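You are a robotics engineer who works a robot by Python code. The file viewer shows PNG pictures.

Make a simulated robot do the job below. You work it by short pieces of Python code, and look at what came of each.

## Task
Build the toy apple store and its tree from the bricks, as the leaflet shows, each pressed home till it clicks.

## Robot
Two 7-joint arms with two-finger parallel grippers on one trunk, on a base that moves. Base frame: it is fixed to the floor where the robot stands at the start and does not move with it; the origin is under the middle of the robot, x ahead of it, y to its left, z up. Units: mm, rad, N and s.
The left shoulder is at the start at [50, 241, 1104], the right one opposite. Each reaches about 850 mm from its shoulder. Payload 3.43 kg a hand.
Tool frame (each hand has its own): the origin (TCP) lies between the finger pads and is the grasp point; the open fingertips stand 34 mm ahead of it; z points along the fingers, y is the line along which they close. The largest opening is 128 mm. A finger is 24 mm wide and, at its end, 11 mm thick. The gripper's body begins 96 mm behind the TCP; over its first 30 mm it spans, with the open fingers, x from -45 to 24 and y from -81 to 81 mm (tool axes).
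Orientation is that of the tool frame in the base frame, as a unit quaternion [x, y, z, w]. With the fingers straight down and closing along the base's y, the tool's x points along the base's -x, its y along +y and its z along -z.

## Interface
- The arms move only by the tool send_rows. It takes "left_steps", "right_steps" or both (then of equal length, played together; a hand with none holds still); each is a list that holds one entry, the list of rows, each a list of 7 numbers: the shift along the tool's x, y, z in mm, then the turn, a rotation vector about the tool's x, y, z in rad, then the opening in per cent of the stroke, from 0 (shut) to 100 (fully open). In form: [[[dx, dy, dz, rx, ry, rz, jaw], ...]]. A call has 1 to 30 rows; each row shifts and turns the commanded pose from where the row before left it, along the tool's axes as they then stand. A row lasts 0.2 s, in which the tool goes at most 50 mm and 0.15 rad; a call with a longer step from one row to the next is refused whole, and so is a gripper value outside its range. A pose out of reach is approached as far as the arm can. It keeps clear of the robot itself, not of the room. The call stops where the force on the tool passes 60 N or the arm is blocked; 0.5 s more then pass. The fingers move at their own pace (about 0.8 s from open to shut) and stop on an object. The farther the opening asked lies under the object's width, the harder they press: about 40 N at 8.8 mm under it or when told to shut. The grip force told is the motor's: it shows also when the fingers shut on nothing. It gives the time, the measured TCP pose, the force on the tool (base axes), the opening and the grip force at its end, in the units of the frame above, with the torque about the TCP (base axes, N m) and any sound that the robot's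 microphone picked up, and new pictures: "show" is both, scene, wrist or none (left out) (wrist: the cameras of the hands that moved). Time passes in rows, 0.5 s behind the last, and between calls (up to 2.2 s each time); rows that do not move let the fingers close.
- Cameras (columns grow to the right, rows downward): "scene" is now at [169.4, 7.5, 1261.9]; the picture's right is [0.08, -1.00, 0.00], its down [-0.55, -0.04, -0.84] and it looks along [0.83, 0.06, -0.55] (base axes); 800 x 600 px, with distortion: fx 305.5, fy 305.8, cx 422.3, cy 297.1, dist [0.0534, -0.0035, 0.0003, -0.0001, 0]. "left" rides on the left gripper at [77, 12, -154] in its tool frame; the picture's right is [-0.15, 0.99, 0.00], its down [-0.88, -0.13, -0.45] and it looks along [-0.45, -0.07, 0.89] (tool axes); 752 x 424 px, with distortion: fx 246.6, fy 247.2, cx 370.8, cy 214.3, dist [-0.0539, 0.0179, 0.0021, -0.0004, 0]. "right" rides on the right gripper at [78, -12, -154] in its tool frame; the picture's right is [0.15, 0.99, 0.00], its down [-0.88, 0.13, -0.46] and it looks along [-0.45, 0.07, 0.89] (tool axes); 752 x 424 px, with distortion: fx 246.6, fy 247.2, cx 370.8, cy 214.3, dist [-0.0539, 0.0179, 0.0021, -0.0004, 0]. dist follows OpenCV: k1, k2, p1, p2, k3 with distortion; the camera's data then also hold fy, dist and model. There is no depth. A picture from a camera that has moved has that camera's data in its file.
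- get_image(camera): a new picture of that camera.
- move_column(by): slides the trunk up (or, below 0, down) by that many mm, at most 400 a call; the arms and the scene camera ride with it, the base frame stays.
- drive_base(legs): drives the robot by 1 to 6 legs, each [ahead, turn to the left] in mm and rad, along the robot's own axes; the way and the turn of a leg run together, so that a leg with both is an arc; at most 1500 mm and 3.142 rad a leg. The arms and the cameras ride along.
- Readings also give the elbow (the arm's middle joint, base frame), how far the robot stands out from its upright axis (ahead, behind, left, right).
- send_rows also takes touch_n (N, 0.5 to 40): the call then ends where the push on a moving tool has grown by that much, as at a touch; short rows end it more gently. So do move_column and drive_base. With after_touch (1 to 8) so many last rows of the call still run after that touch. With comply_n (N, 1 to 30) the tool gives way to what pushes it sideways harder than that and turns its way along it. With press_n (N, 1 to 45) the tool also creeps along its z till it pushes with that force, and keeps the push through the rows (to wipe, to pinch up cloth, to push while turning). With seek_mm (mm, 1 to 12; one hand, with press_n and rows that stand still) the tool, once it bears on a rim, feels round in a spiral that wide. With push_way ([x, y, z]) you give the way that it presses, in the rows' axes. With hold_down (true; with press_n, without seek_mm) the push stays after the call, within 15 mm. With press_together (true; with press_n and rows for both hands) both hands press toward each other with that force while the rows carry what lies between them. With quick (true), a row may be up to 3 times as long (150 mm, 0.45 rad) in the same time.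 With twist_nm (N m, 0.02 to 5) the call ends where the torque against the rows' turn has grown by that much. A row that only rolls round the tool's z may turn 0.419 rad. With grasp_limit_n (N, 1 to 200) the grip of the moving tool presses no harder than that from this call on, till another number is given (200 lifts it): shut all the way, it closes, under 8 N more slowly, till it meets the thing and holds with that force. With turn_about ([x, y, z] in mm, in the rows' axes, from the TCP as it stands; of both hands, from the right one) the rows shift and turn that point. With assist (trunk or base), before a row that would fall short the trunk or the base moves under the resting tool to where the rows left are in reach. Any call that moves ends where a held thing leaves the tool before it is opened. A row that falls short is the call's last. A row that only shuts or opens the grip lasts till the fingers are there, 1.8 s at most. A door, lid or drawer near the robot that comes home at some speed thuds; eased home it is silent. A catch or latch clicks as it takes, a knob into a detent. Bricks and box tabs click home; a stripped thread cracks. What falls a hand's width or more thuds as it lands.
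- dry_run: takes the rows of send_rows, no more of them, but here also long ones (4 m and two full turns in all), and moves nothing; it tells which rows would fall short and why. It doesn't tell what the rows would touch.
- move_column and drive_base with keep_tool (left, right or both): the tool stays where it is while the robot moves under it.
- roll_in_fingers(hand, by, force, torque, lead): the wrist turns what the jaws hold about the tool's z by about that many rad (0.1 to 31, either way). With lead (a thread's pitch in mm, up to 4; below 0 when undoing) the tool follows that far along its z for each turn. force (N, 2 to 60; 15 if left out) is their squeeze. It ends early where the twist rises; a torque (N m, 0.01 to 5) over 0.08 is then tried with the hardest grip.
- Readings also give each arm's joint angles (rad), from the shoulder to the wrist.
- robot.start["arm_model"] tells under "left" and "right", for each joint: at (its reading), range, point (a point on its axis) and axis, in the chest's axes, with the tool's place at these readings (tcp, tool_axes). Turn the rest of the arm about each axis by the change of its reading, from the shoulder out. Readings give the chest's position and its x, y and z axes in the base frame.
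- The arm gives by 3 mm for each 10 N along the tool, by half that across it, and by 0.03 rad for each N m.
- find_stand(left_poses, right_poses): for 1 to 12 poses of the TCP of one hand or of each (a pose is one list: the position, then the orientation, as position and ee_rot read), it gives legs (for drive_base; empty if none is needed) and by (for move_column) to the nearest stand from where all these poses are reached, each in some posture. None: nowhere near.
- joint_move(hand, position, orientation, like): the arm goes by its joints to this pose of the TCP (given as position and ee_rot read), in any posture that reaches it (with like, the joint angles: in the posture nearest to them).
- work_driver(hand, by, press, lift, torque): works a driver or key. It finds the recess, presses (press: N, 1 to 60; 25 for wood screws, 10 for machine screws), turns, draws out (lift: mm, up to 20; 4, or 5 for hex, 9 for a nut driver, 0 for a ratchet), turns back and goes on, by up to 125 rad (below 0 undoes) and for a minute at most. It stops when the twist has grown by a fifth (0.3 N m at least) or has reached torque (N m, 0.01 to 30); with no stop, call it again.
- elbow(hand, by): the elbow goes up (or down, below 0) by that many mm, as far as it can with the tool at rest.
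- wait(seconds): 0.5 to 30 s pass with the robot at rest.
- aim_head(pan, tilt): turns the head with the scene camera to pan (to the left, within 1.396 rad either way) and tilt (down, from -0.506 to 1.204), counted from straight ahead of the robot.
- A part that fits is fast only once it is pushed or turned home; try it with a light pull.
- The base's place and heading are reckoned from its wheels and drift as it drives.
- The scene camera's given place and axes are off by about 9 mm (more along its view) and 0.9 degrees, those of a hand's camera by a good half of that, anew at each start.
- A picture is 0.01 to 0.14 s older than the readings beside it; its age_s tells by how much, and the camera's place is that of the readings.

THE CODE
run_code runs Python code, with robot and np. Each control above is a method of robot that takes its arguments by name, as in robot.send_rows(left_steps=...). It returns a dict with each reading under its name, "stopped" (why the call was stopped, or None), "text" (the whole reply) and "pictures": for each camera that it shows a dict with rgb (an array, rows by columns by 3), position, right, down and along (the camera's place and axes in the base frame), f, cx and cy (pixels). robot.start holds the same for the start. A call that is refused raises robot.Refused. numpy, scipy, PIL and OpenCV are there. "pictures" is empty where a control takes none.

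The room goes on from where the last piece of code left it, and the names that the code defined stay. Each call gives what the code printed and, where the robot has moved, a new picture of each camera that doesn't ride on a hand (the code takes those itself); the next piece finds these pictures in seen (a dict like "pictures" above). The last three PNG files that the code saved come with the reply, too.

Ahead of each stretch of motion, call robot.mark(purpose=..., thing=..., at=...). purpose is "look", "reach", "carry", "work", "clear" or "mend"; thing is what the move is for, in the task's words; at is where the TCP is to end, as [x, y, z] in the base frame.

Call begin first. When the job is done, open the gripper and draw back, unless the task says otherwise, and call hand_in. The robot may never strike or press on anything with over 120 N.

Request:
begin()

```text
The code runs in /workdir/runs/start0.
t: 0.0
left_position: [364.5, 246.2, 1062.9]
left_ee_rot: [0.0, 1.0, 0.0, 0.001]
left_ft_force: [0.3, 0.1, 0.4]
left_wrist_torque: [-0.01, 0.0, 0.02]
left_grip_width: 127.9
left_grip_force: 0.1
left_joint angles: [-0.386, 2.34, 0.77, 1.969, 2.306, -1.497, 0.815]
left_elbow: [145.7, 455.2, 1306.9]
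right_position: [429.4, -98.6, 990.2]
right_ee_rot: [0.0, 1.0, 0.0, 0.001]
right_ft_force: [0.3, 0.6, 0.7]
right_wrist_torque: [0.0, -0.01, 0.01]
right_grip_width: 128.1
right_grip_force: 0.0
right_joint angles: [1.597, 0.466, -1.215, 1.745, -1.478, 1.929, -1.841]
right_elbow: [334.2, -365.9, 1119.2]
trunk travel left (down, up): [-275.0, 126.0]
robot x, y, heading: [0.3, -3.8, -0.003]
stands out: [474.0, 280.0, 528.0, 430.0]
chest position: [-1.0, 0.3, 1103.1]
chest axes: [[1.0, 0.0, 0.0], [0.0, 1.0, 0.0], [0.0, 0.0, 1.0]]
head pan, tilt: [0.075, 0.581]
at 0 s; pictures: scene
```

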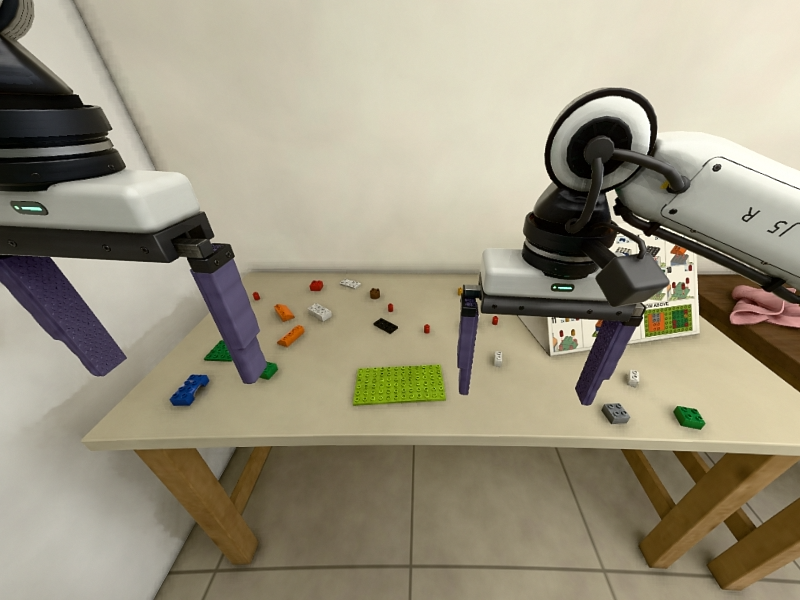

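```python
from PIL import Image
import cv2, json
print({k:v for k,v in robot.start.items() if k not in ('pictures',)})
P={}
for c in ['scene','left','right']:
    r=robot.get_image(camera=c)
    p=r['pictures'][c]; P[c]=p
    print(c,{k:v for k,v in p.items() if k!='rgb'})
    Image.fromarray(p['rgb']).resize((p['rgb'].shape[1]*2,p['rgb'].shape[0]*2),Image.LANCZOS).save(c+'.png')
```

```text
{'stopped': None, 'text': 't: 0.0\nleft_position: [364.5, 246.2, 1062.9]\nleft_ee_rot: [0.0, 1.0, 0.0, 0.001]\nleft_ft_force: [0.3, 0.1, 0.4]\nleft_wrist_torque: [-0.01, 0.0, 0.02]\nleft_grip_width: 127.9\nleft_grip_force: 0.1\nleft_joint angles: [-0.386, 2.34, 0.77, 1.969, 2.306, -1.497, 0.815]\nleft_elbow: [145.7, 455.2, 1306.9]\nright_position: [429.4, -98.6, 990.2]\nright_ee_rot: [0.0, 1.0, 0.0, 0.001]\nright_ft_force: [0.3, 0.6, 0.7]\nright_wrist_torque: [0.0, -0.01, 0.01]\nright_grip_width: 128.1\nright_grip_force: 0.0\nright_joint angles: [1.597, 0.466, -1.215, 1.745, -1.478, 1.929, -1.841]\nright_elbow: [334.2, -365.9, 1119.2]\ntrunk travel left (down, up): [-275.0, 126.0]\nrobot x, y, heading: [0.3, -3.8, -0.003]\nstands out: [474.0, 280.0, 528.0, 430.0]\nchest position: [-1.0, 0.3, 1103.1]\nchest axes: [[1.0, 0.0, 0.0], [0.0, 1.0, 0.0], [0.0, 0.0, 1.0]]\nhead pan, tilt: [0.075, 0.581]', 't': 0.0, 'left_position': [364.5, 246.2, 1062.9], 'left_ee_rot': [0.0, 1.0, 0.0, 0.001], 'left_ft_force': [0.3, 0.1, 0.4], 'left_wrist_torque': [-0.01, 0.0, 0.02], 'left_grip_width': 127.9, 'left_grip_force': 0.1, 'left_joint angles': [-0.386, 2.34, 0.77, 1.969, 2.306, -1.497, 0.815], 'left_elbow': [145.7, 455.2, 1306.9], 'right_position': [429.4, -98.6, 990.2], 'right_ee_rot': [0.0, 1.0, 0.0, 0.001], 'right_ft_force': [0.3, 0.6, 0.7], 'right_wrist_torque': [0.0, -0.01, 0.01], 'right_grip_width':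 128.1, 'right_grip_force': 0.0, 'right_joint angles': [1.597, 0.466, -1.215, 1.745, -1.478, 1.929, -1.841], 'right_elbow': [334.2, -365.9, 1119.2], 'trunk travel left (down, up)': [-275.0, 126.0], 'robot x, y, heading': [0.3, -3.8, -0.003], 'stands out': [474.0, 280.0, 528.0, 430.0], 'chest position': [-1.0, 0.3, 1103.1], 'chest axes': [[1.0, 0.0, 0.0], [0.0, 1.0, 0.0], [0.0, 0.0, 1.0]], 'head pan, tilt': [0.075, 0.581], 'arm_model': {'left': {'at': [-0.38624, 2.34049, 0.76917, 1.96908, 2.30488, -1.49714, 0.81489], 'range': [[-1.15192, 2.96706], [-0.40143, 2.56563], [-2.56563, 2.56563], [0.03491, 2.51327], [-2.86234, 2.86234], [-2.00713, 2.00713], [-3.00197, 3.00197]], 'point': [[50.0, 176.7, 0.0], [50.0, 241.1, 0.0], [74.4, 307.9, 60.0], [148.3, 454.1, 203.7], [225.6, 394.0, 210.0], [365.4, 246.2, 195.1], [365.4, 246.2, 140.1]], 'axis': [[0.0, -1.0, 0.0], [0.9264, 0.0, -0.3766], [-0.2621, -0.7182, -0.6446], [0.4499, 0.5, -0.74], [-0.6853, 0.7246, 0.073], [-0.7266, -0.6871, -0.0008], [-0.0009, -0.0001, 1.0]], 'slides': [False, False, False, False, False, False, False], 'tcp': [365.6, 246.2, -40.9], 'tool_axes': [[-1.0, -0.0015, -0.0009], [-0.0015, 1.0, 0.0001], [0.0009, 0.0001, -1.0]]}, 'right': {'at': [1.59785, 0.4667, -1.21405, 1.74568, -1.47812, 1.92929, -1.84132], 'range': [[-1.15192, 2.96706], [-0.40143, 2.56563], [-2.56563, 2.56563], [0.03491, 2.51327], [-2.86234, 2.86234], [-2.00713, 2.00713], [-3.00197, 3.00197]], 'point': [[50.0, -176.8, 0.0], [50.0, -241.2, 0.0], [133.0, -283.0, 2.2], [335.0, -363.9, 14.7], [378.0, -283.2, 50.1], [429.1, -99.1, 121.6], [429.1, -99.1, 66.6]], 'axis': [[0.0, -1.0, 0.0], [0.027, 0.0, -0.9996], [0.8928, -0.4499, 0.0241], [-0.1823, -0.3119, 0.9325], [0.2503, 0.9024, 0.3507], [-0.9636, 0.2672, 0.0001], [-0.0002, -0.0001, -1.0]], 'slides':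 [False, False, False, False, False, False, False], 'tcp': [429.1, -99.1, -114.4], 'tool_axes': [[-1.0, -0.0001, 0.0002], [-0.0001, 1.0, -0.0001], [-0.0002, -0.0001, -1.0]]}}}
scene {'position': array([ 169.4,    7.5, 1261.9]), 'right': array([ 0.0754, -0.9972,  0.    ]), 'down': array([-0.5471, -0.0414, -0.8361]), 'along': array([ 0.8337,  0.063 , -0.5486]), 'f': 305.5, 'cx': 422.3, 'cy': 297.1, 'fy': 305.8, 'dist': array([ 0.0534, -0.0035,  0.0003, -0.0001,  0.    ]), 'model': 'radial', 'age_s': 0.036}
left {'position': array([ 289.6,  257. , 1216.8]), 'right': array([ 0.1439,  0.9895, -0.0015]), 'down': array([ 0.8803, -0.1273,  0.457 ]), 'along': array([ 0.4521, -0.067 , -0.8894]), 'f': 246.6, 'cx': 370.8, 'cy': 214.3, 'fy': 247.2, 'dist': array([-0.0539,  0.0179,  0.0021, -0.0004,  0.    ]), 'model': 'radial', 'age_s': 0.021}
right {'position': array([ 351.7, -110.4, 1143.6]), 'right': array([-1.485e-01,  9.889e-01,  5.000e-04]), 'down': array([0.8805, 0.132 , 0.4553]), 'along': array([ 0.4502,  0.068 , -0.8903]), 'f': 246.6, 'cx': 370.8, 'cy': 214.3, 'fy': 247.2, 'dist': array([-0.0539,  0.0179,  0.0021, -0.0004,  0.    ]), 'model': 'radial', 'age_s': 0.039}
at 0 s; pictures: scene.png, left.png, right.png
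```

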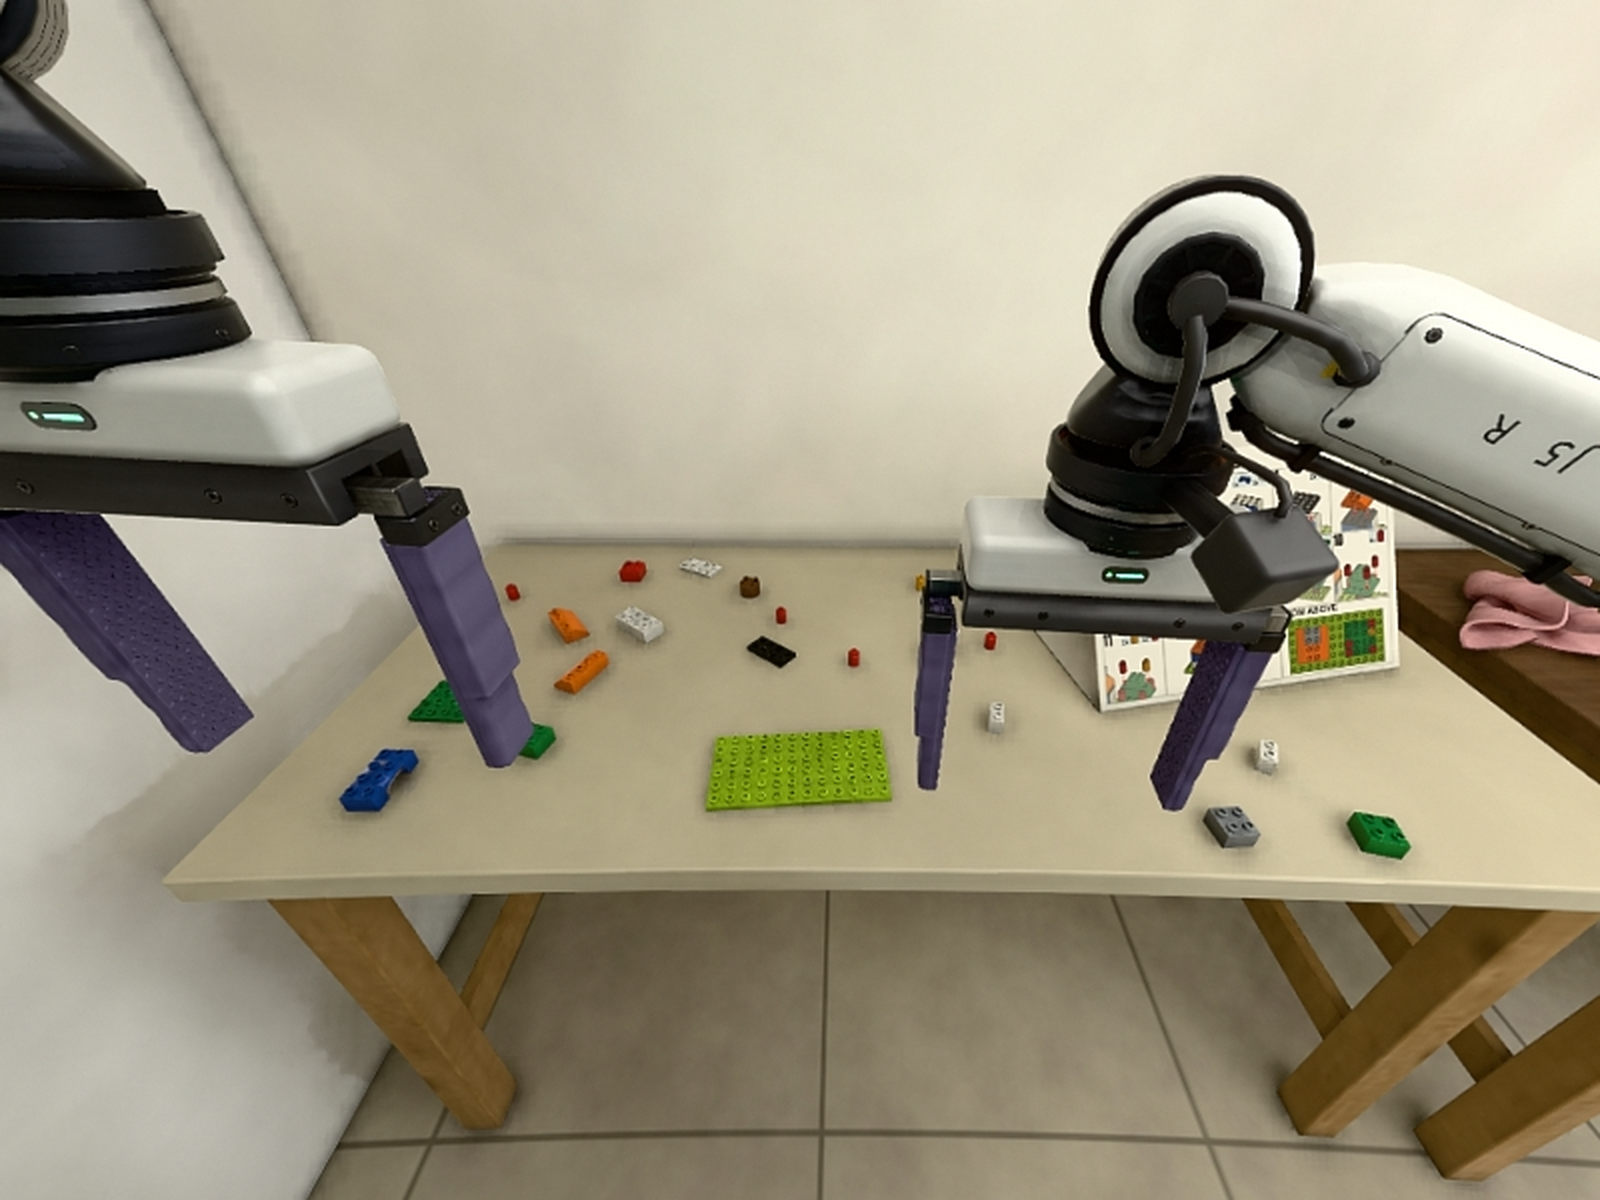

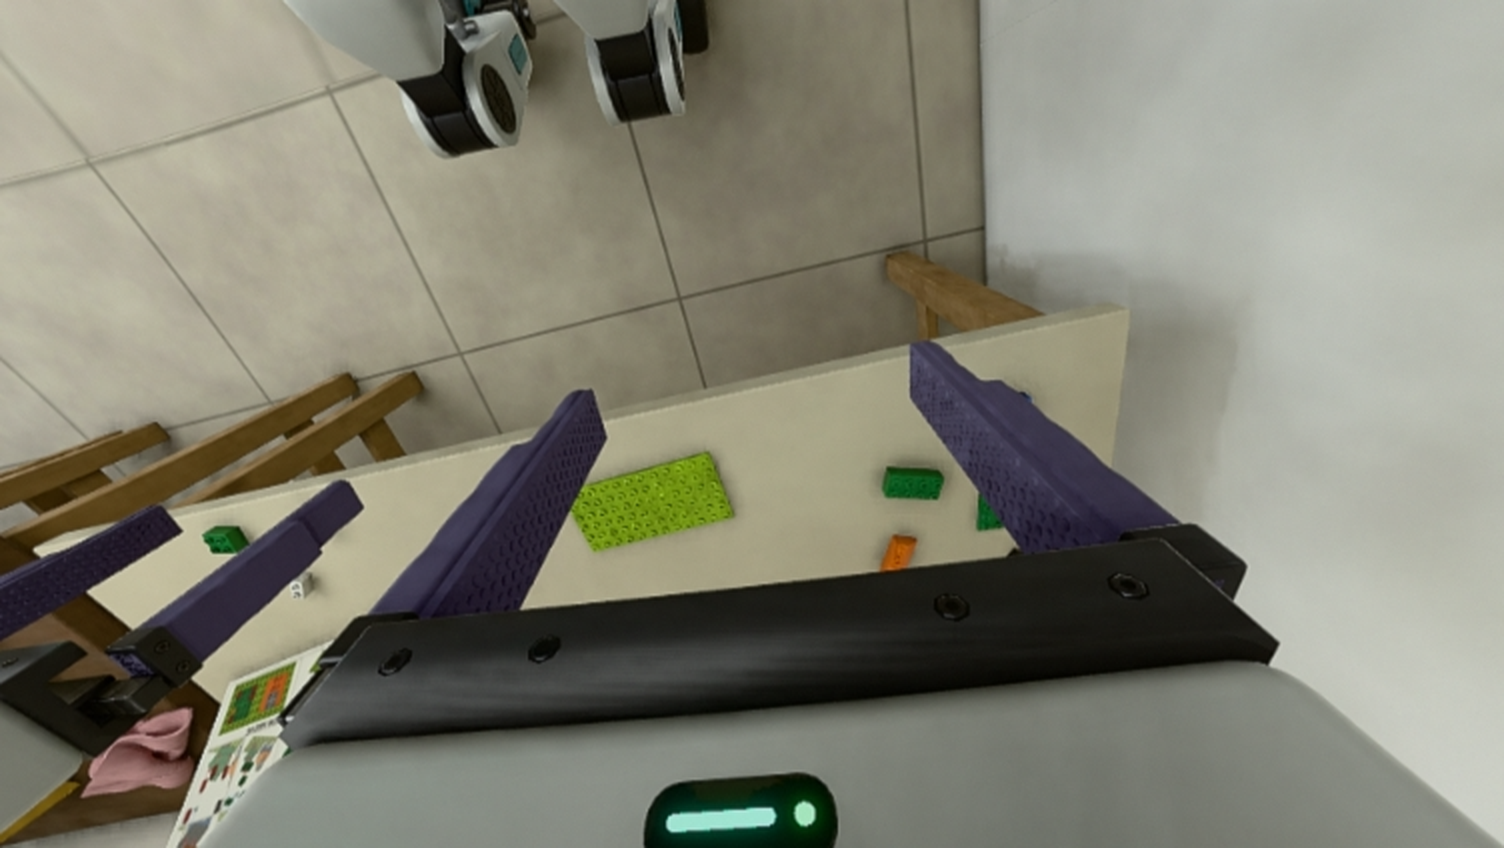

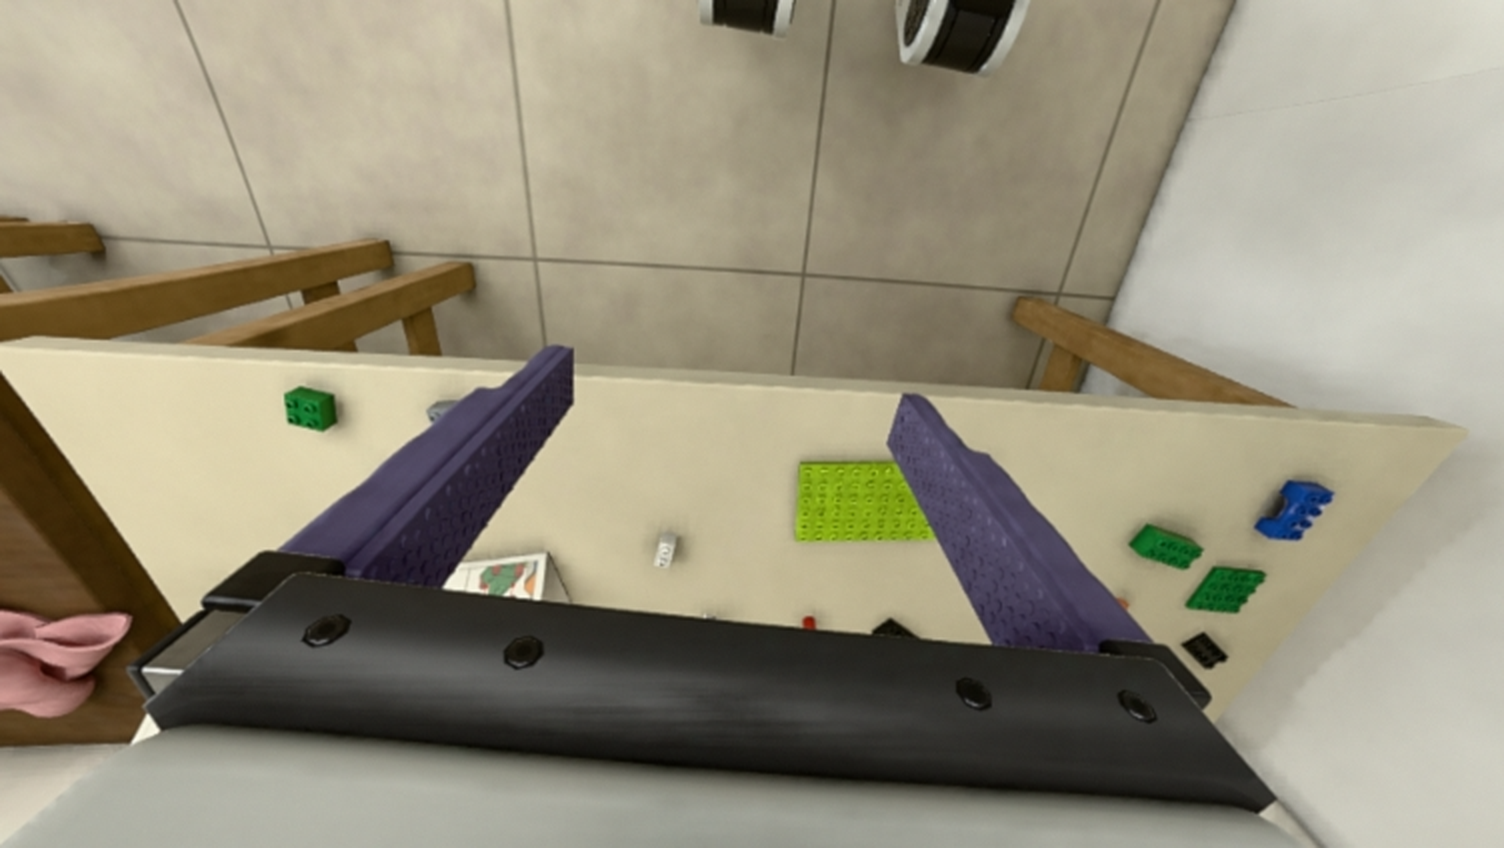

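```python
from scipy.spatial.transform import Rotation as Rot
def Kof(p): return np.array([[p['f'],0,p['cx']],[0,p['fy'],p['cy']],[0,0,1.]])
def Rof(p):
    R=np.array([p['right'],p['down'],p['along']]).T
    u,s,vt=np.linalg.svd(R); return u@vt
def ray(p,uv):
    n=cv2.undistortPointsIter(np.array([[uv]],float),Kof(p),np.array(p['dist']),None,None,(3,100,1e-9))[0,0]
    d=Rof(p)@np.array([n[0],n[1],1.]); return np.array(p['position'],float),d/np.linalg.norm(d)
def onz(p,uv,z):
    o,d=ray(p,uv); return o+d*(z-o[2])/d[2]
def proj(p,X):
    X=np.atleast_2d(np.array(X,float)); Y=(X-p['position'])@Rof(p)
    uv,_=cv2.projectPoints(Y,np.zeros(3),np.zeros(3),Kof(p),np.array(p['dist'])); return uv[:,0]
def tri(obs):
    A=np.zeros((3,3));b=np.zeros(3);rs=[]
    for p,uv in obs:
        o,d=ray(p,uv); M=np.eye(3)-np.outer(d,d); A+=M;b+=M@o; rs.append((o,M))
    X=np.linalg.solve(A,b); return X,[round(float(np.linalg.norm(M@(X-o))),1) for o,M in rs]
h=lambda u,v:((u+.5)/2-.5,(v+.5)/2-.5)
np.set_printoptions(precision=2,suppress=True,linewidth=150)
S,L,R_=P['scene'],P['left'],P['right']
print(tri([(S,h(706,810)),(L,h(710,453))]))
print(tri([(S,h(714,736)),(L,h(734,516))]))
print(tri([(S,h(884,730)),(L,h(596,551)),(R_,h(796,540))]))
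print(tri([(S,h(892,800)),(R_,h(800,462))]))
print('table corner',tri([(S,h(164,882)),(L,h(1129,310)),(R_,h(1467,429))]))
print('leaflet BL',tri([(S,h(1101,711)),(R_,h(549,552))]))
print('leaflet BR',tri([(S,h(1400,667)),(L,h(230,683))]))
```

```text
(array([561.61, 179.76, 733.3 ]), [1.4, 1.4])
(array([647.4 , 193.82, 744.47]), [4.1, 4.1])
(array([696.5 ,   1.56, 717.2 ]), [4.6, 2.5, 2.3])
(array([599.25, -12.1 , 715.99]), [3.4, 3.4])
table corner (array([459.17, 629.11, 729.85]), [8.1, 0.9, 7.3])
leaflet BL (array([ 745.69, -265.07,  726.27]), [2.0, 2.0])
leaflet BR (array([ 897.49, -699.33,  702.77]), [0.3, 0.3])
at 0 s; pictures: none, as the robot has not moved
```

```python
ZT=722
for n,uv in dict(BL=(1101,711),BR=(1400,667),back=(1036,630),tFL=(164,882),tBL=(492,543),tFR=(1600,888),tR=(1600,785),tR2=(1400,625)).items():
    print(n,onz(S,h(*uv),ZT))
def pl(p,a,b):
    return np.cross(ray(p,a)[1],ray(p,b)[1])
n1=pl(S,h(1400,667),h(1393,490)); n2=pl(L,h(230,683),h(165,848)); n3=pl(S,h(1101,711),h(1094,633)); n4=pl(R_,h(549,552),h(541,600))
for a,b in [(n1,n2),(n3,n4),(n1,n3)]:
    d=np.cross(a,b); d/=np.linalg.norm(d); print(d*np.sign(d[2]))
Image.fromarray(S['rgb'][220:370,530:720]).resize((190*7,150*7),Image.BICUBIC).save('a.png')
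```

```text
BL [ 752.32 -266.26  722.  ]
BR [ 872.03 -674.72  722.  ]
back [ 916.67 -218.09  722.  ]
tFL [471.42 648.66 722.  ]
tBL [1111.96  720.75  722.  ]
tFR [ 565.51 -638.79  722.  ]
tR [ 688.94 -743.96  722.  ]
tR2 [ 971.18 -736.64  722.  ]
[0.48 0.13 0.87]
[0.78 0.01 0.62]
[0.45 0.15 0.88]
at 0 s; pictures: a.png
```

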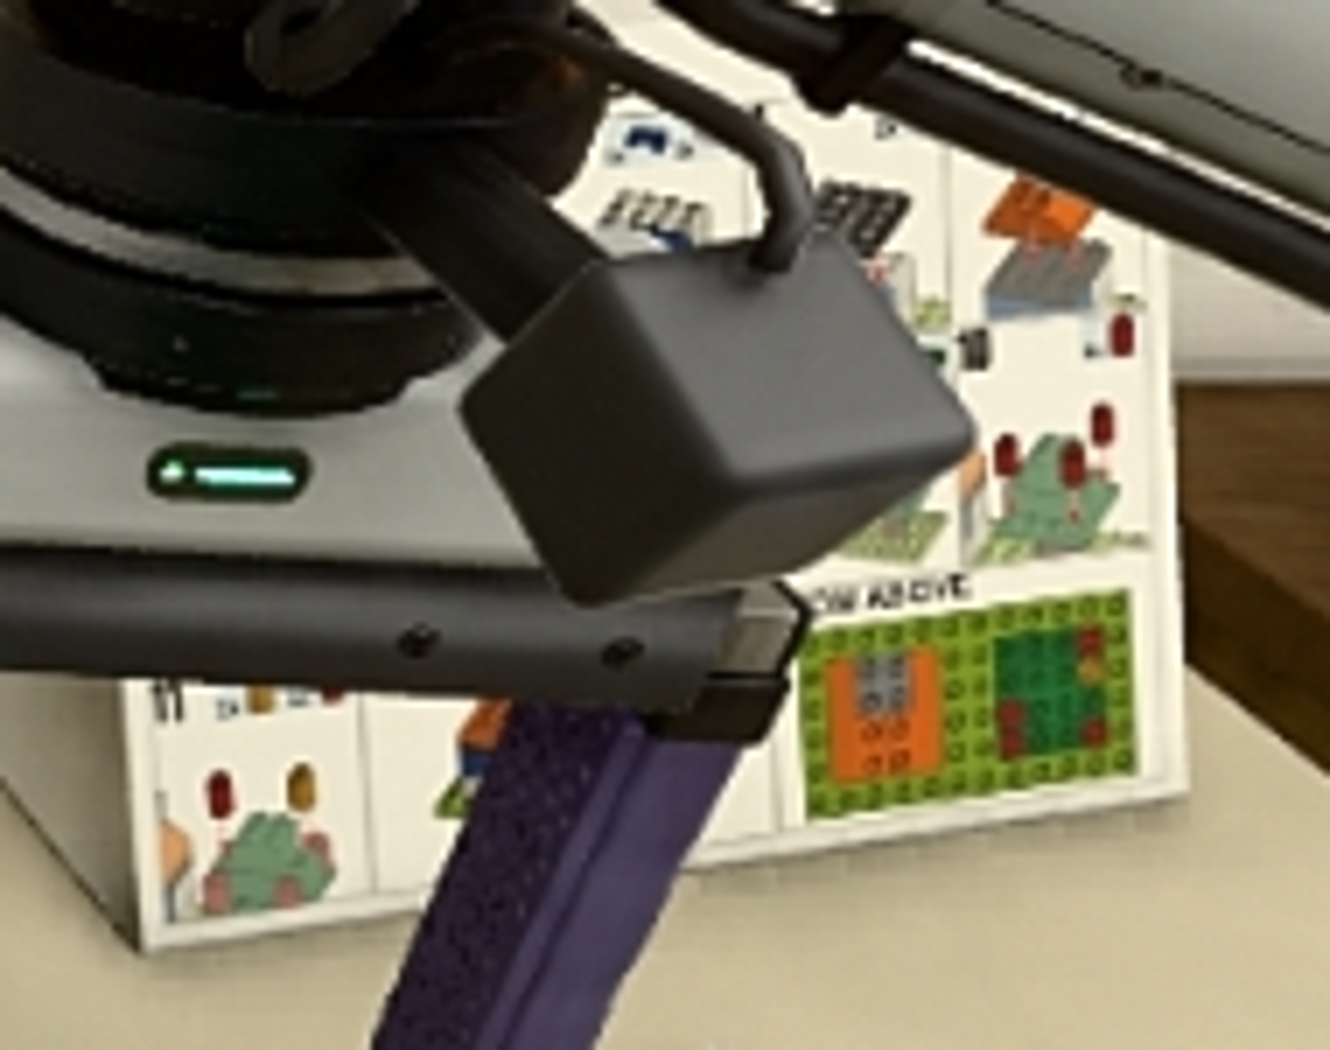

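```python
for n,uv in dict(blue=(380,780),g44=(440,702),g24=(535,741),or1=(582,671),or2=(568,625),red1=(512,592),red22=(632,571),wh24=(640,625),whpl=(700,567),brown=(750,586),red2=(781,615),blk=(772,652),red3=(853,657),yel=(920,583),red4=(990,641),w12a=(996,717),w12b=(1267,756),grey=(1232,826),g22=(1379,834),plate=(799,769)).items():
    print(n,onz(S,h(*uv),ZT+10))
print('blk2',onz(R_,h(1205,650),ZT+10))
print('?',onz(R_,h(708,617),ZT+10))
print('wheels',tri([(L,h(645,122)),(R_,h(945,68))]),tri([(L,h(470,152)),(R_,h(748,30))]))
print('leg',onz(S,h(500,1128),0),onz(S,h(1335,1135),0))
```

```text
blue [581.74 532.15 732.  ]
g44 [698.78 545.05 732.  ]
g24 [643.81 399.41 732.  ]
or1 [766.18 400.01 732.  ]
or2 [864.26 464.41 732.  ]
red1 [943.1  589.64 732.  ]
red22 [1019.7   428.35  732.  ]
wh24 [871.68 361.2  732.  ]
whpl [1041.28  319.67  732.  ]
brown [988.57 223.32 732.  ]
red2 [911.95 160.29 732.  ]
blk [823.28 158.21 732.  ]
red3 [820.75  45.9  732.  ]
yel [1018.41  -50.53  732.  ]
red4 [ 871.31 -144.81  732.  ]
w12a [ 720.45 -133.47  732.  ]
w12b [ 685.92 -421.74  732.  ]
grey [ 589.37 -343.47  732.  ]
g22 [ 594.54 -477.01  732.  ]
plate [623.18  92.58 732.  ]
blk2 [782.73 551.83 732.  ]
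? [809.55 -81.83 732.  ]
wheels (array([188.01, 126.59, 395.51]), [6.1, 6.1]) (array([ 191.02, -126.73,  422.21]), [2.6, 2.6])
leg [513.32 581.26   0.  ] [ 611.57 -727.35    0.  ]
at 0 s; pictures: none, as the robot has not moved
```

```python
print(onz(S,h(305,1200),0),onz(S,h(470,900),0),onz(L,h(980,0),0),onz(L,h(987,285),0),onz(R_,h(1232,0),0),onz(R_,h(1115,298),0))
def Rdown(yaw,tilt=0.):
    # yaw 0: tool x = -X, y = +Y ; tilt>0: fingers point forward (about tool y)
    R0=np.array([[-1,0,0],[0,1,0],[0,0,-1.]])
    return Rot.from_euler('z',yaw).as_matrix()@Rot.from_euler('y',-tilt).as_matrix()@R0
def q(R): return Rot.from_matrix(R).as_quat().tolist()
def pose(p,R): return list(map(float,p))+q(R)
Lp=[pose([623,150,765],Rdown(0)),pose([1041,320,760],Rdown(0)),pose([1020,428,760],Rdown(0)),pose([943,590,760],Rdown(0)),pose([582,532,760],Rdown(0)),pose([623,30,860],Rdown(0))]
Rp=[pose([623,150,765],Rdown(0)),pose([1018,-50,760],Rdown(0)),pose([594,-477,760],Rdown(0))]
print(robot.find_stand(left_poses=Lp,right_poses=Rp)['text'])
print(robot.find_stand(left_poses=[Lp[0],Lp[4],Lp[5]],right_poses=[Rp[0],Rp[2]])['text'])
Image.fromarray(L['rgb'][0:110,120:380]).resize((260*5,110*5),Image.BICUBIC).save('a.png')
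```

```text
[425.65 816.53   0.  ] [862.83 850.44   0.  ] [ 33.55 766.99   0.  ] [601.35 815.98   0.  ] [-91.59 743.86   0.  ] [455.69 794.28   0.  ]
legs: None
by: None
legs: [[300.0, 0.0]]
by: 0.0
at 0 s; pictures: scene, a.png
```

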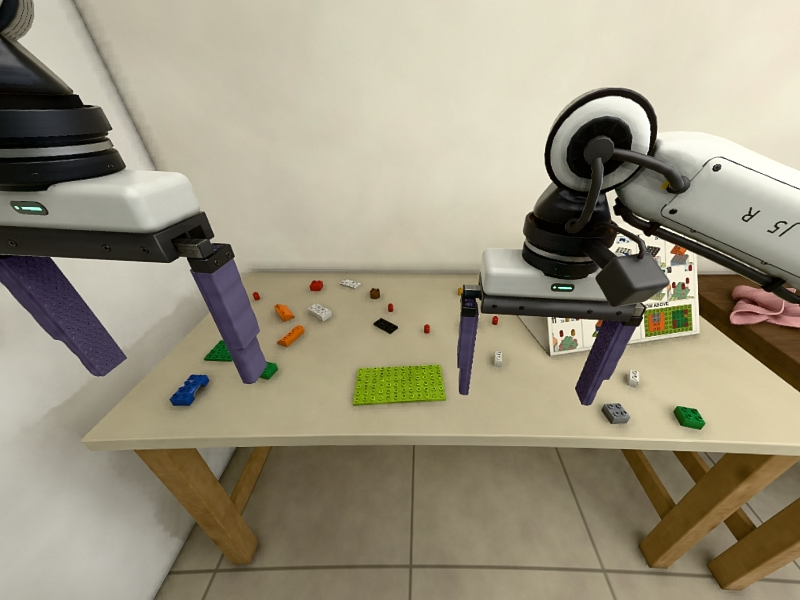

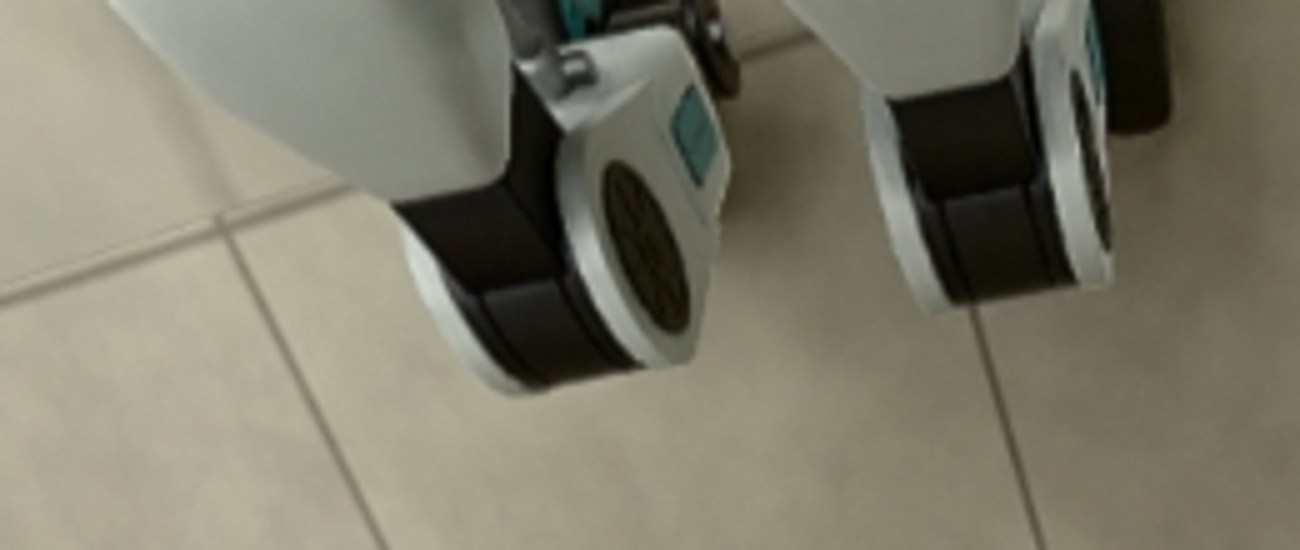

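```python
ST=dict(robot.start)
def upd(r):
    for k,v in r.items():
        if k not in('pictures',): ST[k]=v
    return r
def cur(hand):
    return np.array(ST[hand+'_position'],float),Rot.from_quat(ST[hand+'_ee_rot']).as_matrix()
robot.mark(purpose='reach',thing='table with the bricks and the leaflet',at=[729,-99,990])
r=upd(robot.drive_base(legs=[[300,0]]))
print(r['text'])
S1=r['pictures']['scene']
for c in ['left','right']:
    p=robot.get_image(camera=c)['pictures'][c]; P[c+'1']=p
    Image.fromarray(p['rgb']).resize((1504,848),Image.LANCZOS).save(c+'.png')
```

```text
t: 2.3
left_position: [666.7, 245.4, 1063.8]
left_ee_rot: [0.0, 1.0, 0.0, 0.0]
left_ft_force: [0.8, -0.9, -0.1]
left_wrist_torque: [-0.01, -0.01, 0.05]
left_grip_width: 127.9
left_grip_force: 0.0
left_joint angles: [-0.386, 2.34, 0.77, 1.969, 2.306, -1.497, 0.815]
left_elbow: [450.1, 452.2, 1307.8]
right_position: [730.9, -100.2, 988.5]
right_ee_rot: [0.0, 1.0, 0.0, 0.001]
right_ft_force: [0.1, 0.6, 0.6]
right_wrist_torque: [0.01, -0.02, 0.02]
right_grip_width: 128.1
right_grip_force: 0.1
right_joint angles: [1.597, 0.466, -1.215, 1.745, -1.478, 1.929, -1.841]
right_elbow: [636.0, -366.1, 1116.8]
trunk travel left (down, up): [-275.0, 126.0]
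robot x, y, heading: [303.2, 0.2, -0.001]
stands out: [474.0, 280.0, 528.0, 430.0]
chest position: [302.5, 0.7, 1102.8]
chest axes: [[1.0, -0.0009, -0.0003], [0.0009, 1.0, 0.0], [0.0003, 0.0, 1.0]]
head pan, tilt: [0.075, 0.581]
at 2 s; pictures: scene, left.png, right.png
```

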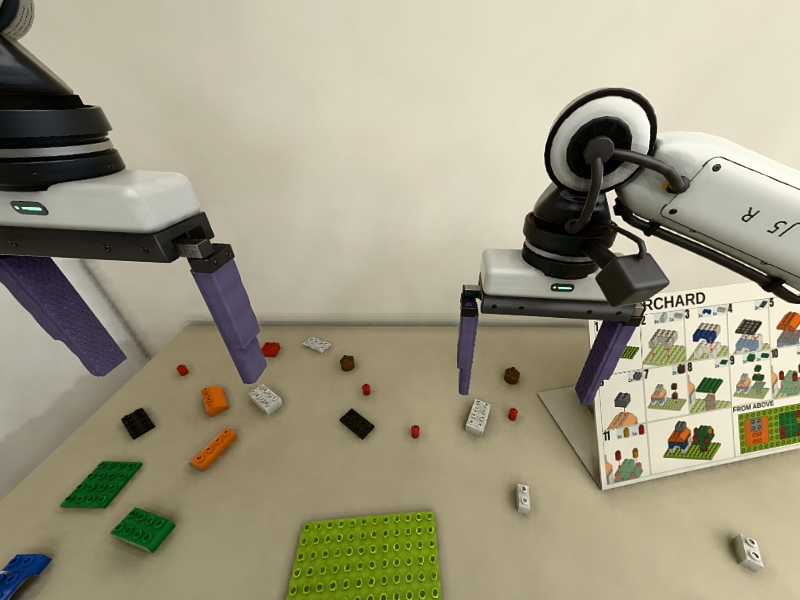

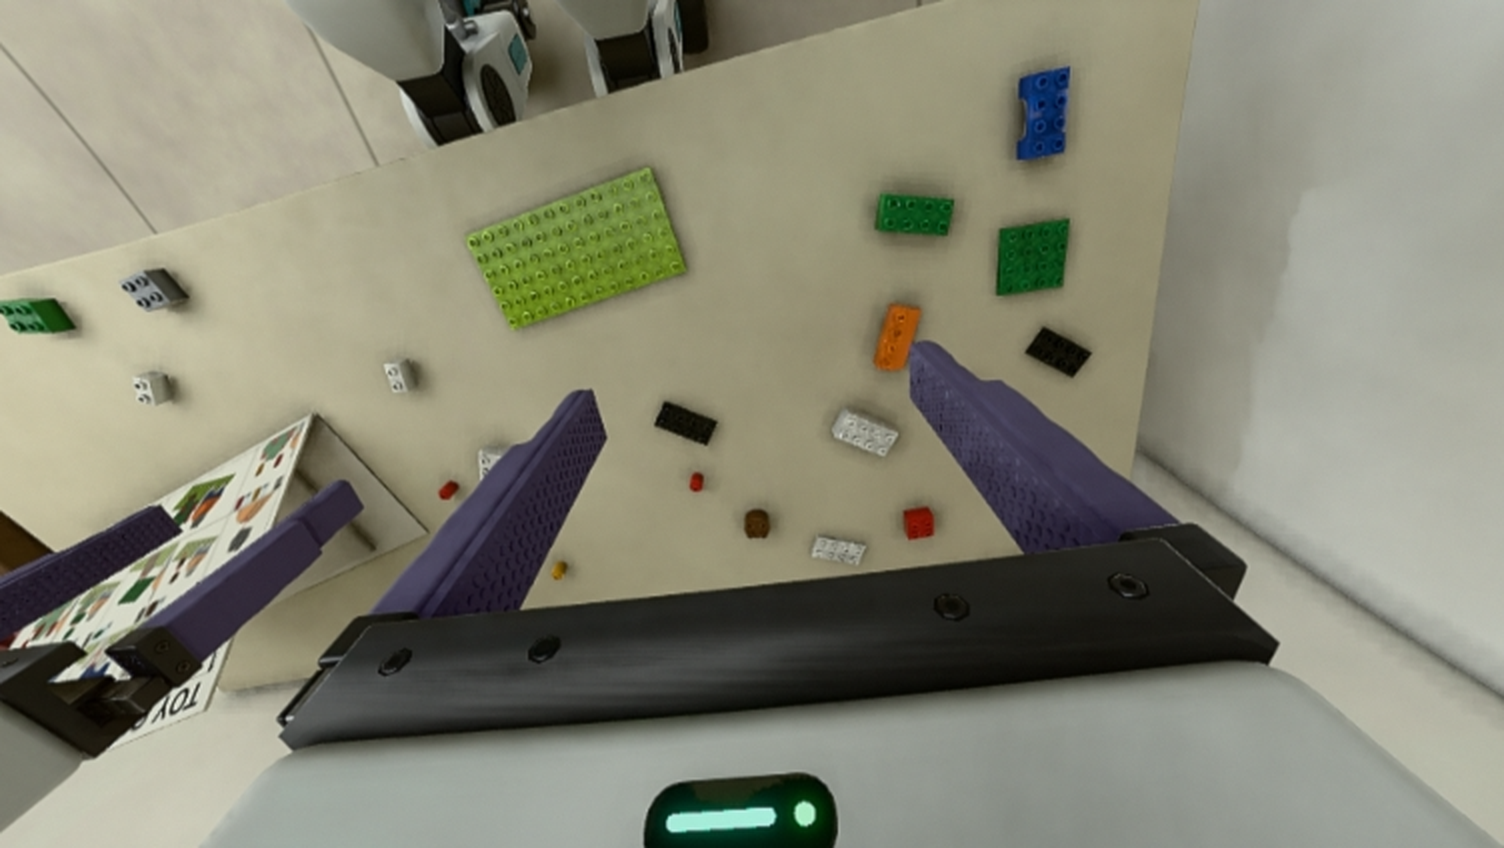

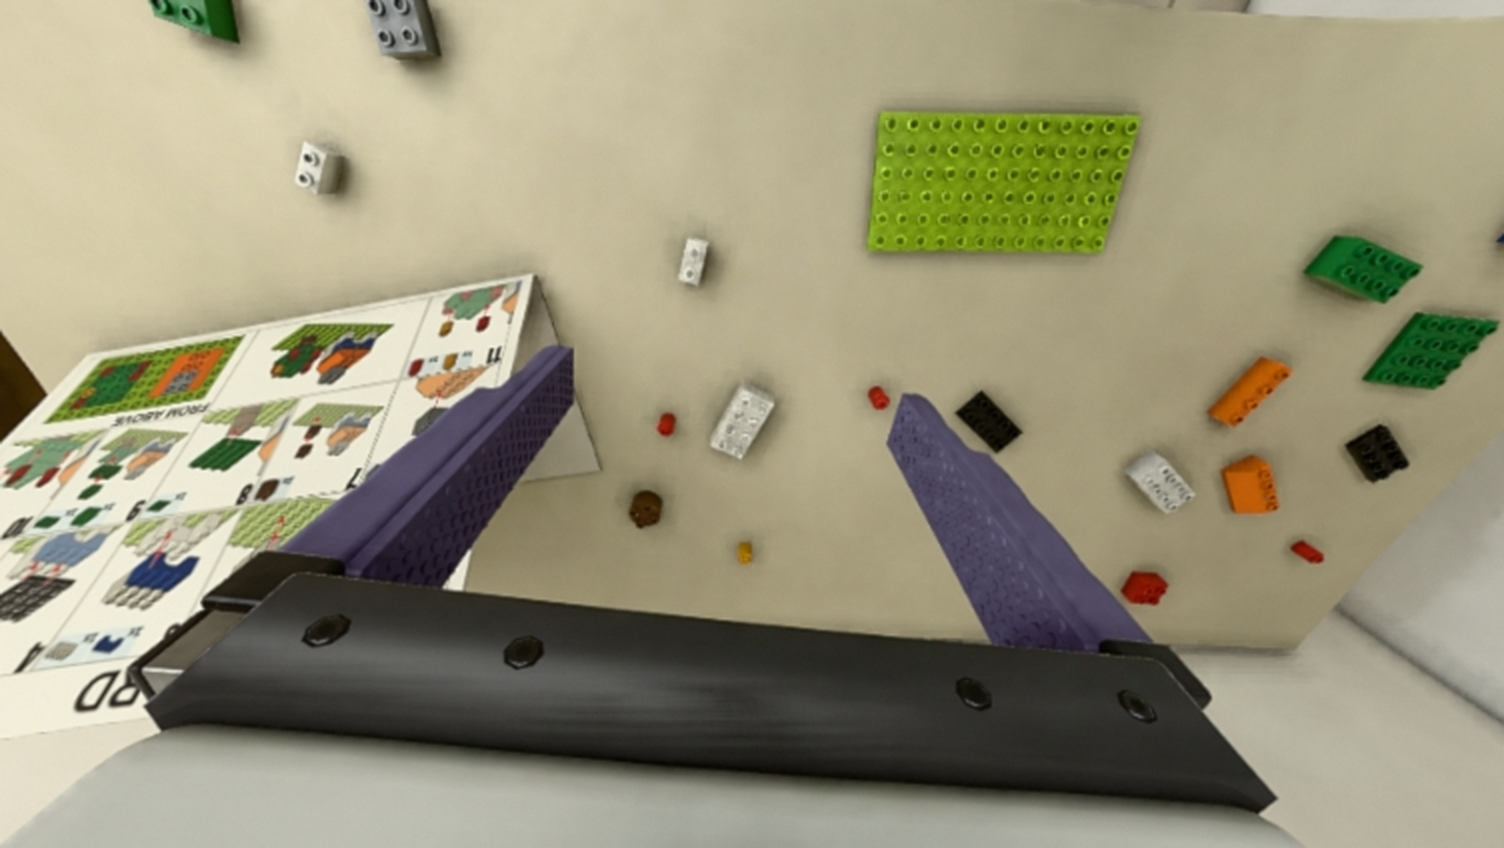

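```python
L1,R1=P['left1'],P['right1']
BL=tri([(S1,(602.5,490)),(R1,h(533,275)),(L1,h(313,413))]);print(BL)
print('BR',tri([(R1,h(86,354)),(S,h(1400,667))]))
print('back',tri([(S1,(537.5,392)),(R1,h(601,470)),(L1,h(428,533))]))
print('plate',tri([(S1,(304,522)),(R1,h(1103,254)),(L1,h(687,271))]),tri([(S1,(435,511)),(R1,h(868,250)),(L1,h(514,330))]))
from scipy.spatial.transform import Slerp
def path_rows(p0,R0,wps,j0,vmax=42.,wmax=0.13,smooth=True,ease=True):
    """wps: list of (pos,R,jaw). returns rows in tool frame following a rounded path."""
    pts=[(np.array(p0,float),R0,j0)]+[(np.array(p,float),R,j) for p,R,j in wps]
    cost=[max(np.linalg.norm(b[0]-a[0])/vmax,np.linalg.norm(Rot.from_matrix(a[1].T@b[1]).as_rotvec())/wmax,1e-3) for a,b in zip(pts,pts[1:])]
    T=np.r_[0,np.cumsum(cost)]
    sl=Slerp(T,Rot.from_matrix([x[1] for x in pts]))
    Pp=np.array([x[0] for x in pts]);J=np.array([x[2] for x in pts],float)
    n=max(1,int(np.ceil(T[-1]+(1.0 if ease and T[-1]>1.5 else 0))))
    w=np.ones(n)
    if ease and n>=3: w[0]=.55;w[-1]=.45
    ts=np.cumsum(w)/w.sum()*T[-1]; ts[-1]=T[-1]
    rows=[];p,R=pts[0][0],R0
    for i,t in enumerate(ts):
        t=min(t,T[-1])
        if smooth and i<n-1:
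            dl=min(.6,t,T[-1]-t); tt=np.linspace(t-dl,t+dl,7)
        else: tt=np.array([t])
        pn=np.array([np.interp(tt,T,Pp[:,k]).mean() for k in range(3)]); Rn=sl([t]).as_matrix()[0]
        j=float(np.interp(t,T,J))
        rows.append([*map(float,R.T@(pn-p)),*map(float,Rot.from_matrix(R.T@Rn).as_rotvec()),j]); p,R=pn,Rn
    return rows
JAW={'left':100.,'right':100.}
def plan(hand,wps,**k):
    p0,R0=cur(hand); return path_rows(p0,R0,wps,JAW[hand],**k)
def dry(hand,rows): return robot.dry_run(**{hand+'_steps':[rows]})['text']
def send(hand,rows,**k):
    r=upd(robot.send_rows(**{hand+'_steps':[rows]},**k)); JAW[hand]=rows[-1][6]; return r
def brief(r,hand):
    print('t',r['t'],'stopped',r['stopped'],'pos',r[hand+'_position'],'F',r[hand+'_ft_force'],'T',r[hand+'_wrist_torque'],'w',r[hand+'_grip_width'],'gf',r[hand+'_grip_force'],'q',r[hand+'_joint angles'],'elb',r[hand+'_elbow'])
    for l in r['text'].split('\n'):
        if not (l.startswith(('left_','right_','t:','trunk travel','robot x','stands out','chest ','head pan'))): print('   >',l)
CAMT={'left':np.array([77,12,-154.]),'right':np.array([78,-12,-154.])}
Cl=np.array([893,-446,875.]);nl=np.array([-.84,-.245,.485])
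Rl=Rdown(0.284-0.10,np.radians(47))
cam=Cl+nl*285+np.array([0,0,-12]);tcp=cam-Rl@CAMT['right']
print(tcp,(tcp+Rl[:,2]*34-Cl)@nl)
rows=plan('right',[([720,-300,1010],Rdown(.1,.45),100),(tcp,Rl,100)])
print(len(rows),dry('right',rows))
```

```text
(array([ 751.16, -272.44,  713.24]), [4.6, 5.0, 0.5])
BR (array([ 870.06, -674.6 ,  726.74]), [3.7, 3.7])
back (array([ 938.36, -212.7 ,  713.97]), [4.0, 3.0, 1.8])
plate (array([661.12, 192.72, 729.93]), [4.7, 4.6, 0.2]) (array([691.6 ,   1.83, 721.31]), [3.8, 5.2, 1.6])
[ 814.43 -473.69  953.24] 77.83472750792409
11 right hand would fall short: row 11 (row 11: joint 7 at its end (1 is at the shoulder); short by 15.0 mm and 0.035 rad; another posture of the arm reaches the last pose; with assist the robot looks for a place from which the rows are in reach)
at 2 s; pictures: scene
```

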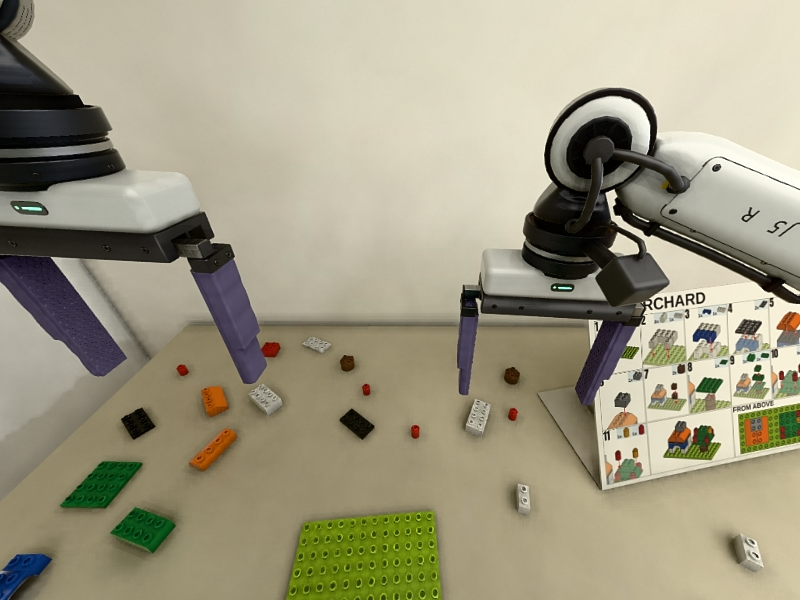

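```python
AM=robot.start['arm_model']
def fk(hand,qq,chest=None,full=False):
    m=AM[hand]; R=np.eye(3);t=np.zeros(3);pts=[];ax=[]
    for i in range(7):
        a=np.array(m['axis'][i]);a=a/np.linalg.norm(a);p=np.array(m['point'][i])
        pts.append(R@p+t);ax.append(R@a)
        Ri=Rot.from_rotvec(a*(qq[i]-m['at'][i])).as_matrix()
        t=R@(p-Ri@p)+t;R=R@Ri
    c=np.array(ST['chest position']) if chest is None else np.array(chest)
    tcp=R@np.array(m['tcp'])+t+c; Rt=R@np.array(m['tool_axes']).T
    if full: return tcp,Rt,np.array(pts)+c,np.array(ax)
    return tcp,Rt
print(fk('right',ST['right_joint angles']),fk('left',ST['left_joint angles']))
for yaw,tilt,c in [(0.18,47,cam),(0.0,47,cam),(-0.15,47,cam+[-10,50,0]),(-0.1,45,cam+[-15,70,0]),(0.4,47,cam)]:
    Rl=Rdown(yaw,np.radians(tilt));tcp=c-Rl@CAMT['right']
    rows=plan('right',[([720,-300,1010],Rdown(yaw/2,.45),100),(tcp,Rl,100)])
    print(yaw,tcp,len(rows),dry('right',rows))
```

```text
(array([731.49, -98.21, 987.81]), array([[-1.,  0., -0.],
       [ 0.,  1., -0.],
       [ 0., -0., -1.]])) (array([ 667.99,  246.56, 1062.18]), array([[-1., -0.,  0.],
       [-0.,  1., -0.],
       [-0., -0., -1.]]))
0.18 [ 814.6  -474.33  953.24] 11 right hand would fall short: row 11 (row 11: joint 7 at its end (1 is at the shoulder); short by 13.0 mm and 0.017 rad; another posture of the arm reaches the last pose; with assist the robot looks for a place from which the rows are in reach)
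0.0 [ 819.42 -503.83  953.24] 12 every row is in reach
-0.15 [ 809.36 -478.74  953.24] 11 every row is in reach
-0.1 [ 803.03 -450.26  947.48] 11 every row is in reach
0.4 [ 801.66 -440.2   953.24] 10 right hand would fall short: row 9, 10 (row 9: joint 7 at its end (1 is at the shoulder); short by 39.0 mm and 0.087 rad; another posture of the arm reaches the last pose; with assist the robot looks for a place from which the rows are in reach)
at 2 s; pictures: scene
```

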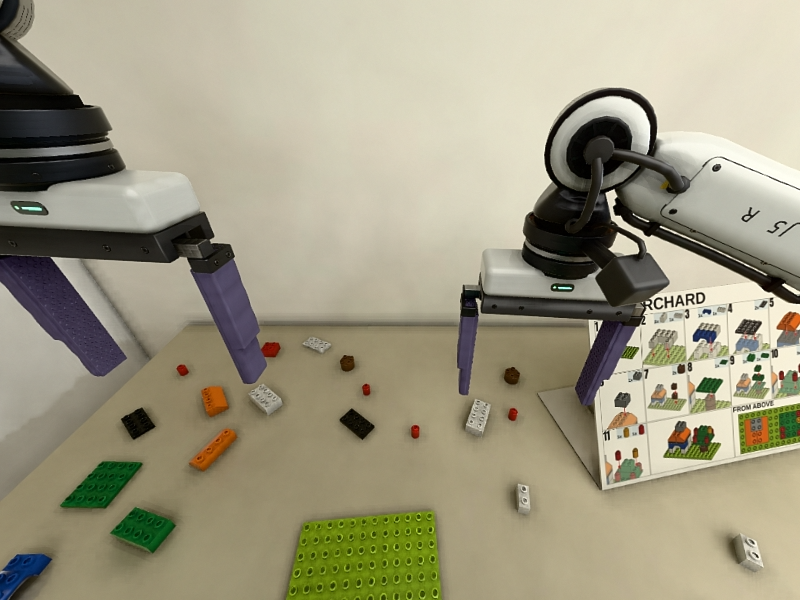

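```python
Rl=Rdown(0.0,np.radians(47));c=cam+[-8,35,0];tcp=c-Rl@CAMT['right']
print(tcp,[(tcp+Rl[:,2]*34+s*75*Rl[:,1]-Cl)@nl for s in(1,-1)])
rows=plan('right',[([735,-300,1000],Rdown(0,.45),100),(tcp,Rl,100)])
print(dry('right',rows))
robot.mark(purpose='look',thing='leaflet',at=tcp.tolist())
r=send('right',rows,show='both');brief(r,'right')
R2=r['pictures']['right'];S2=r['pictures']['scene']
Image.fromarray(R2['rgb'][::-1,::-1]).resize((1880,1060),Image.LANCZOS).save('right.png')
```

```text
[ 811.42 -468.83  953.24] [np.float64(61.55484095076035), np.float64(98.30484095076035)]
every row is in reach
t 5.0 stopped None pos [810.6, -470.5, 952.1] F [-0.7, -0.4, -0.2] T [-0.03, 0.01, -0.03] w 128.1 gf 0.0 q [1.405, 1.644, -1.384, 1.984, -1.89, 0.827, -2.663] elb [348.2, -553.7, 1109.8]
   > right joints allow a turn about the tool's z of: [5.585, -0.349]
at 5 s; pictures: scene, right.png
```

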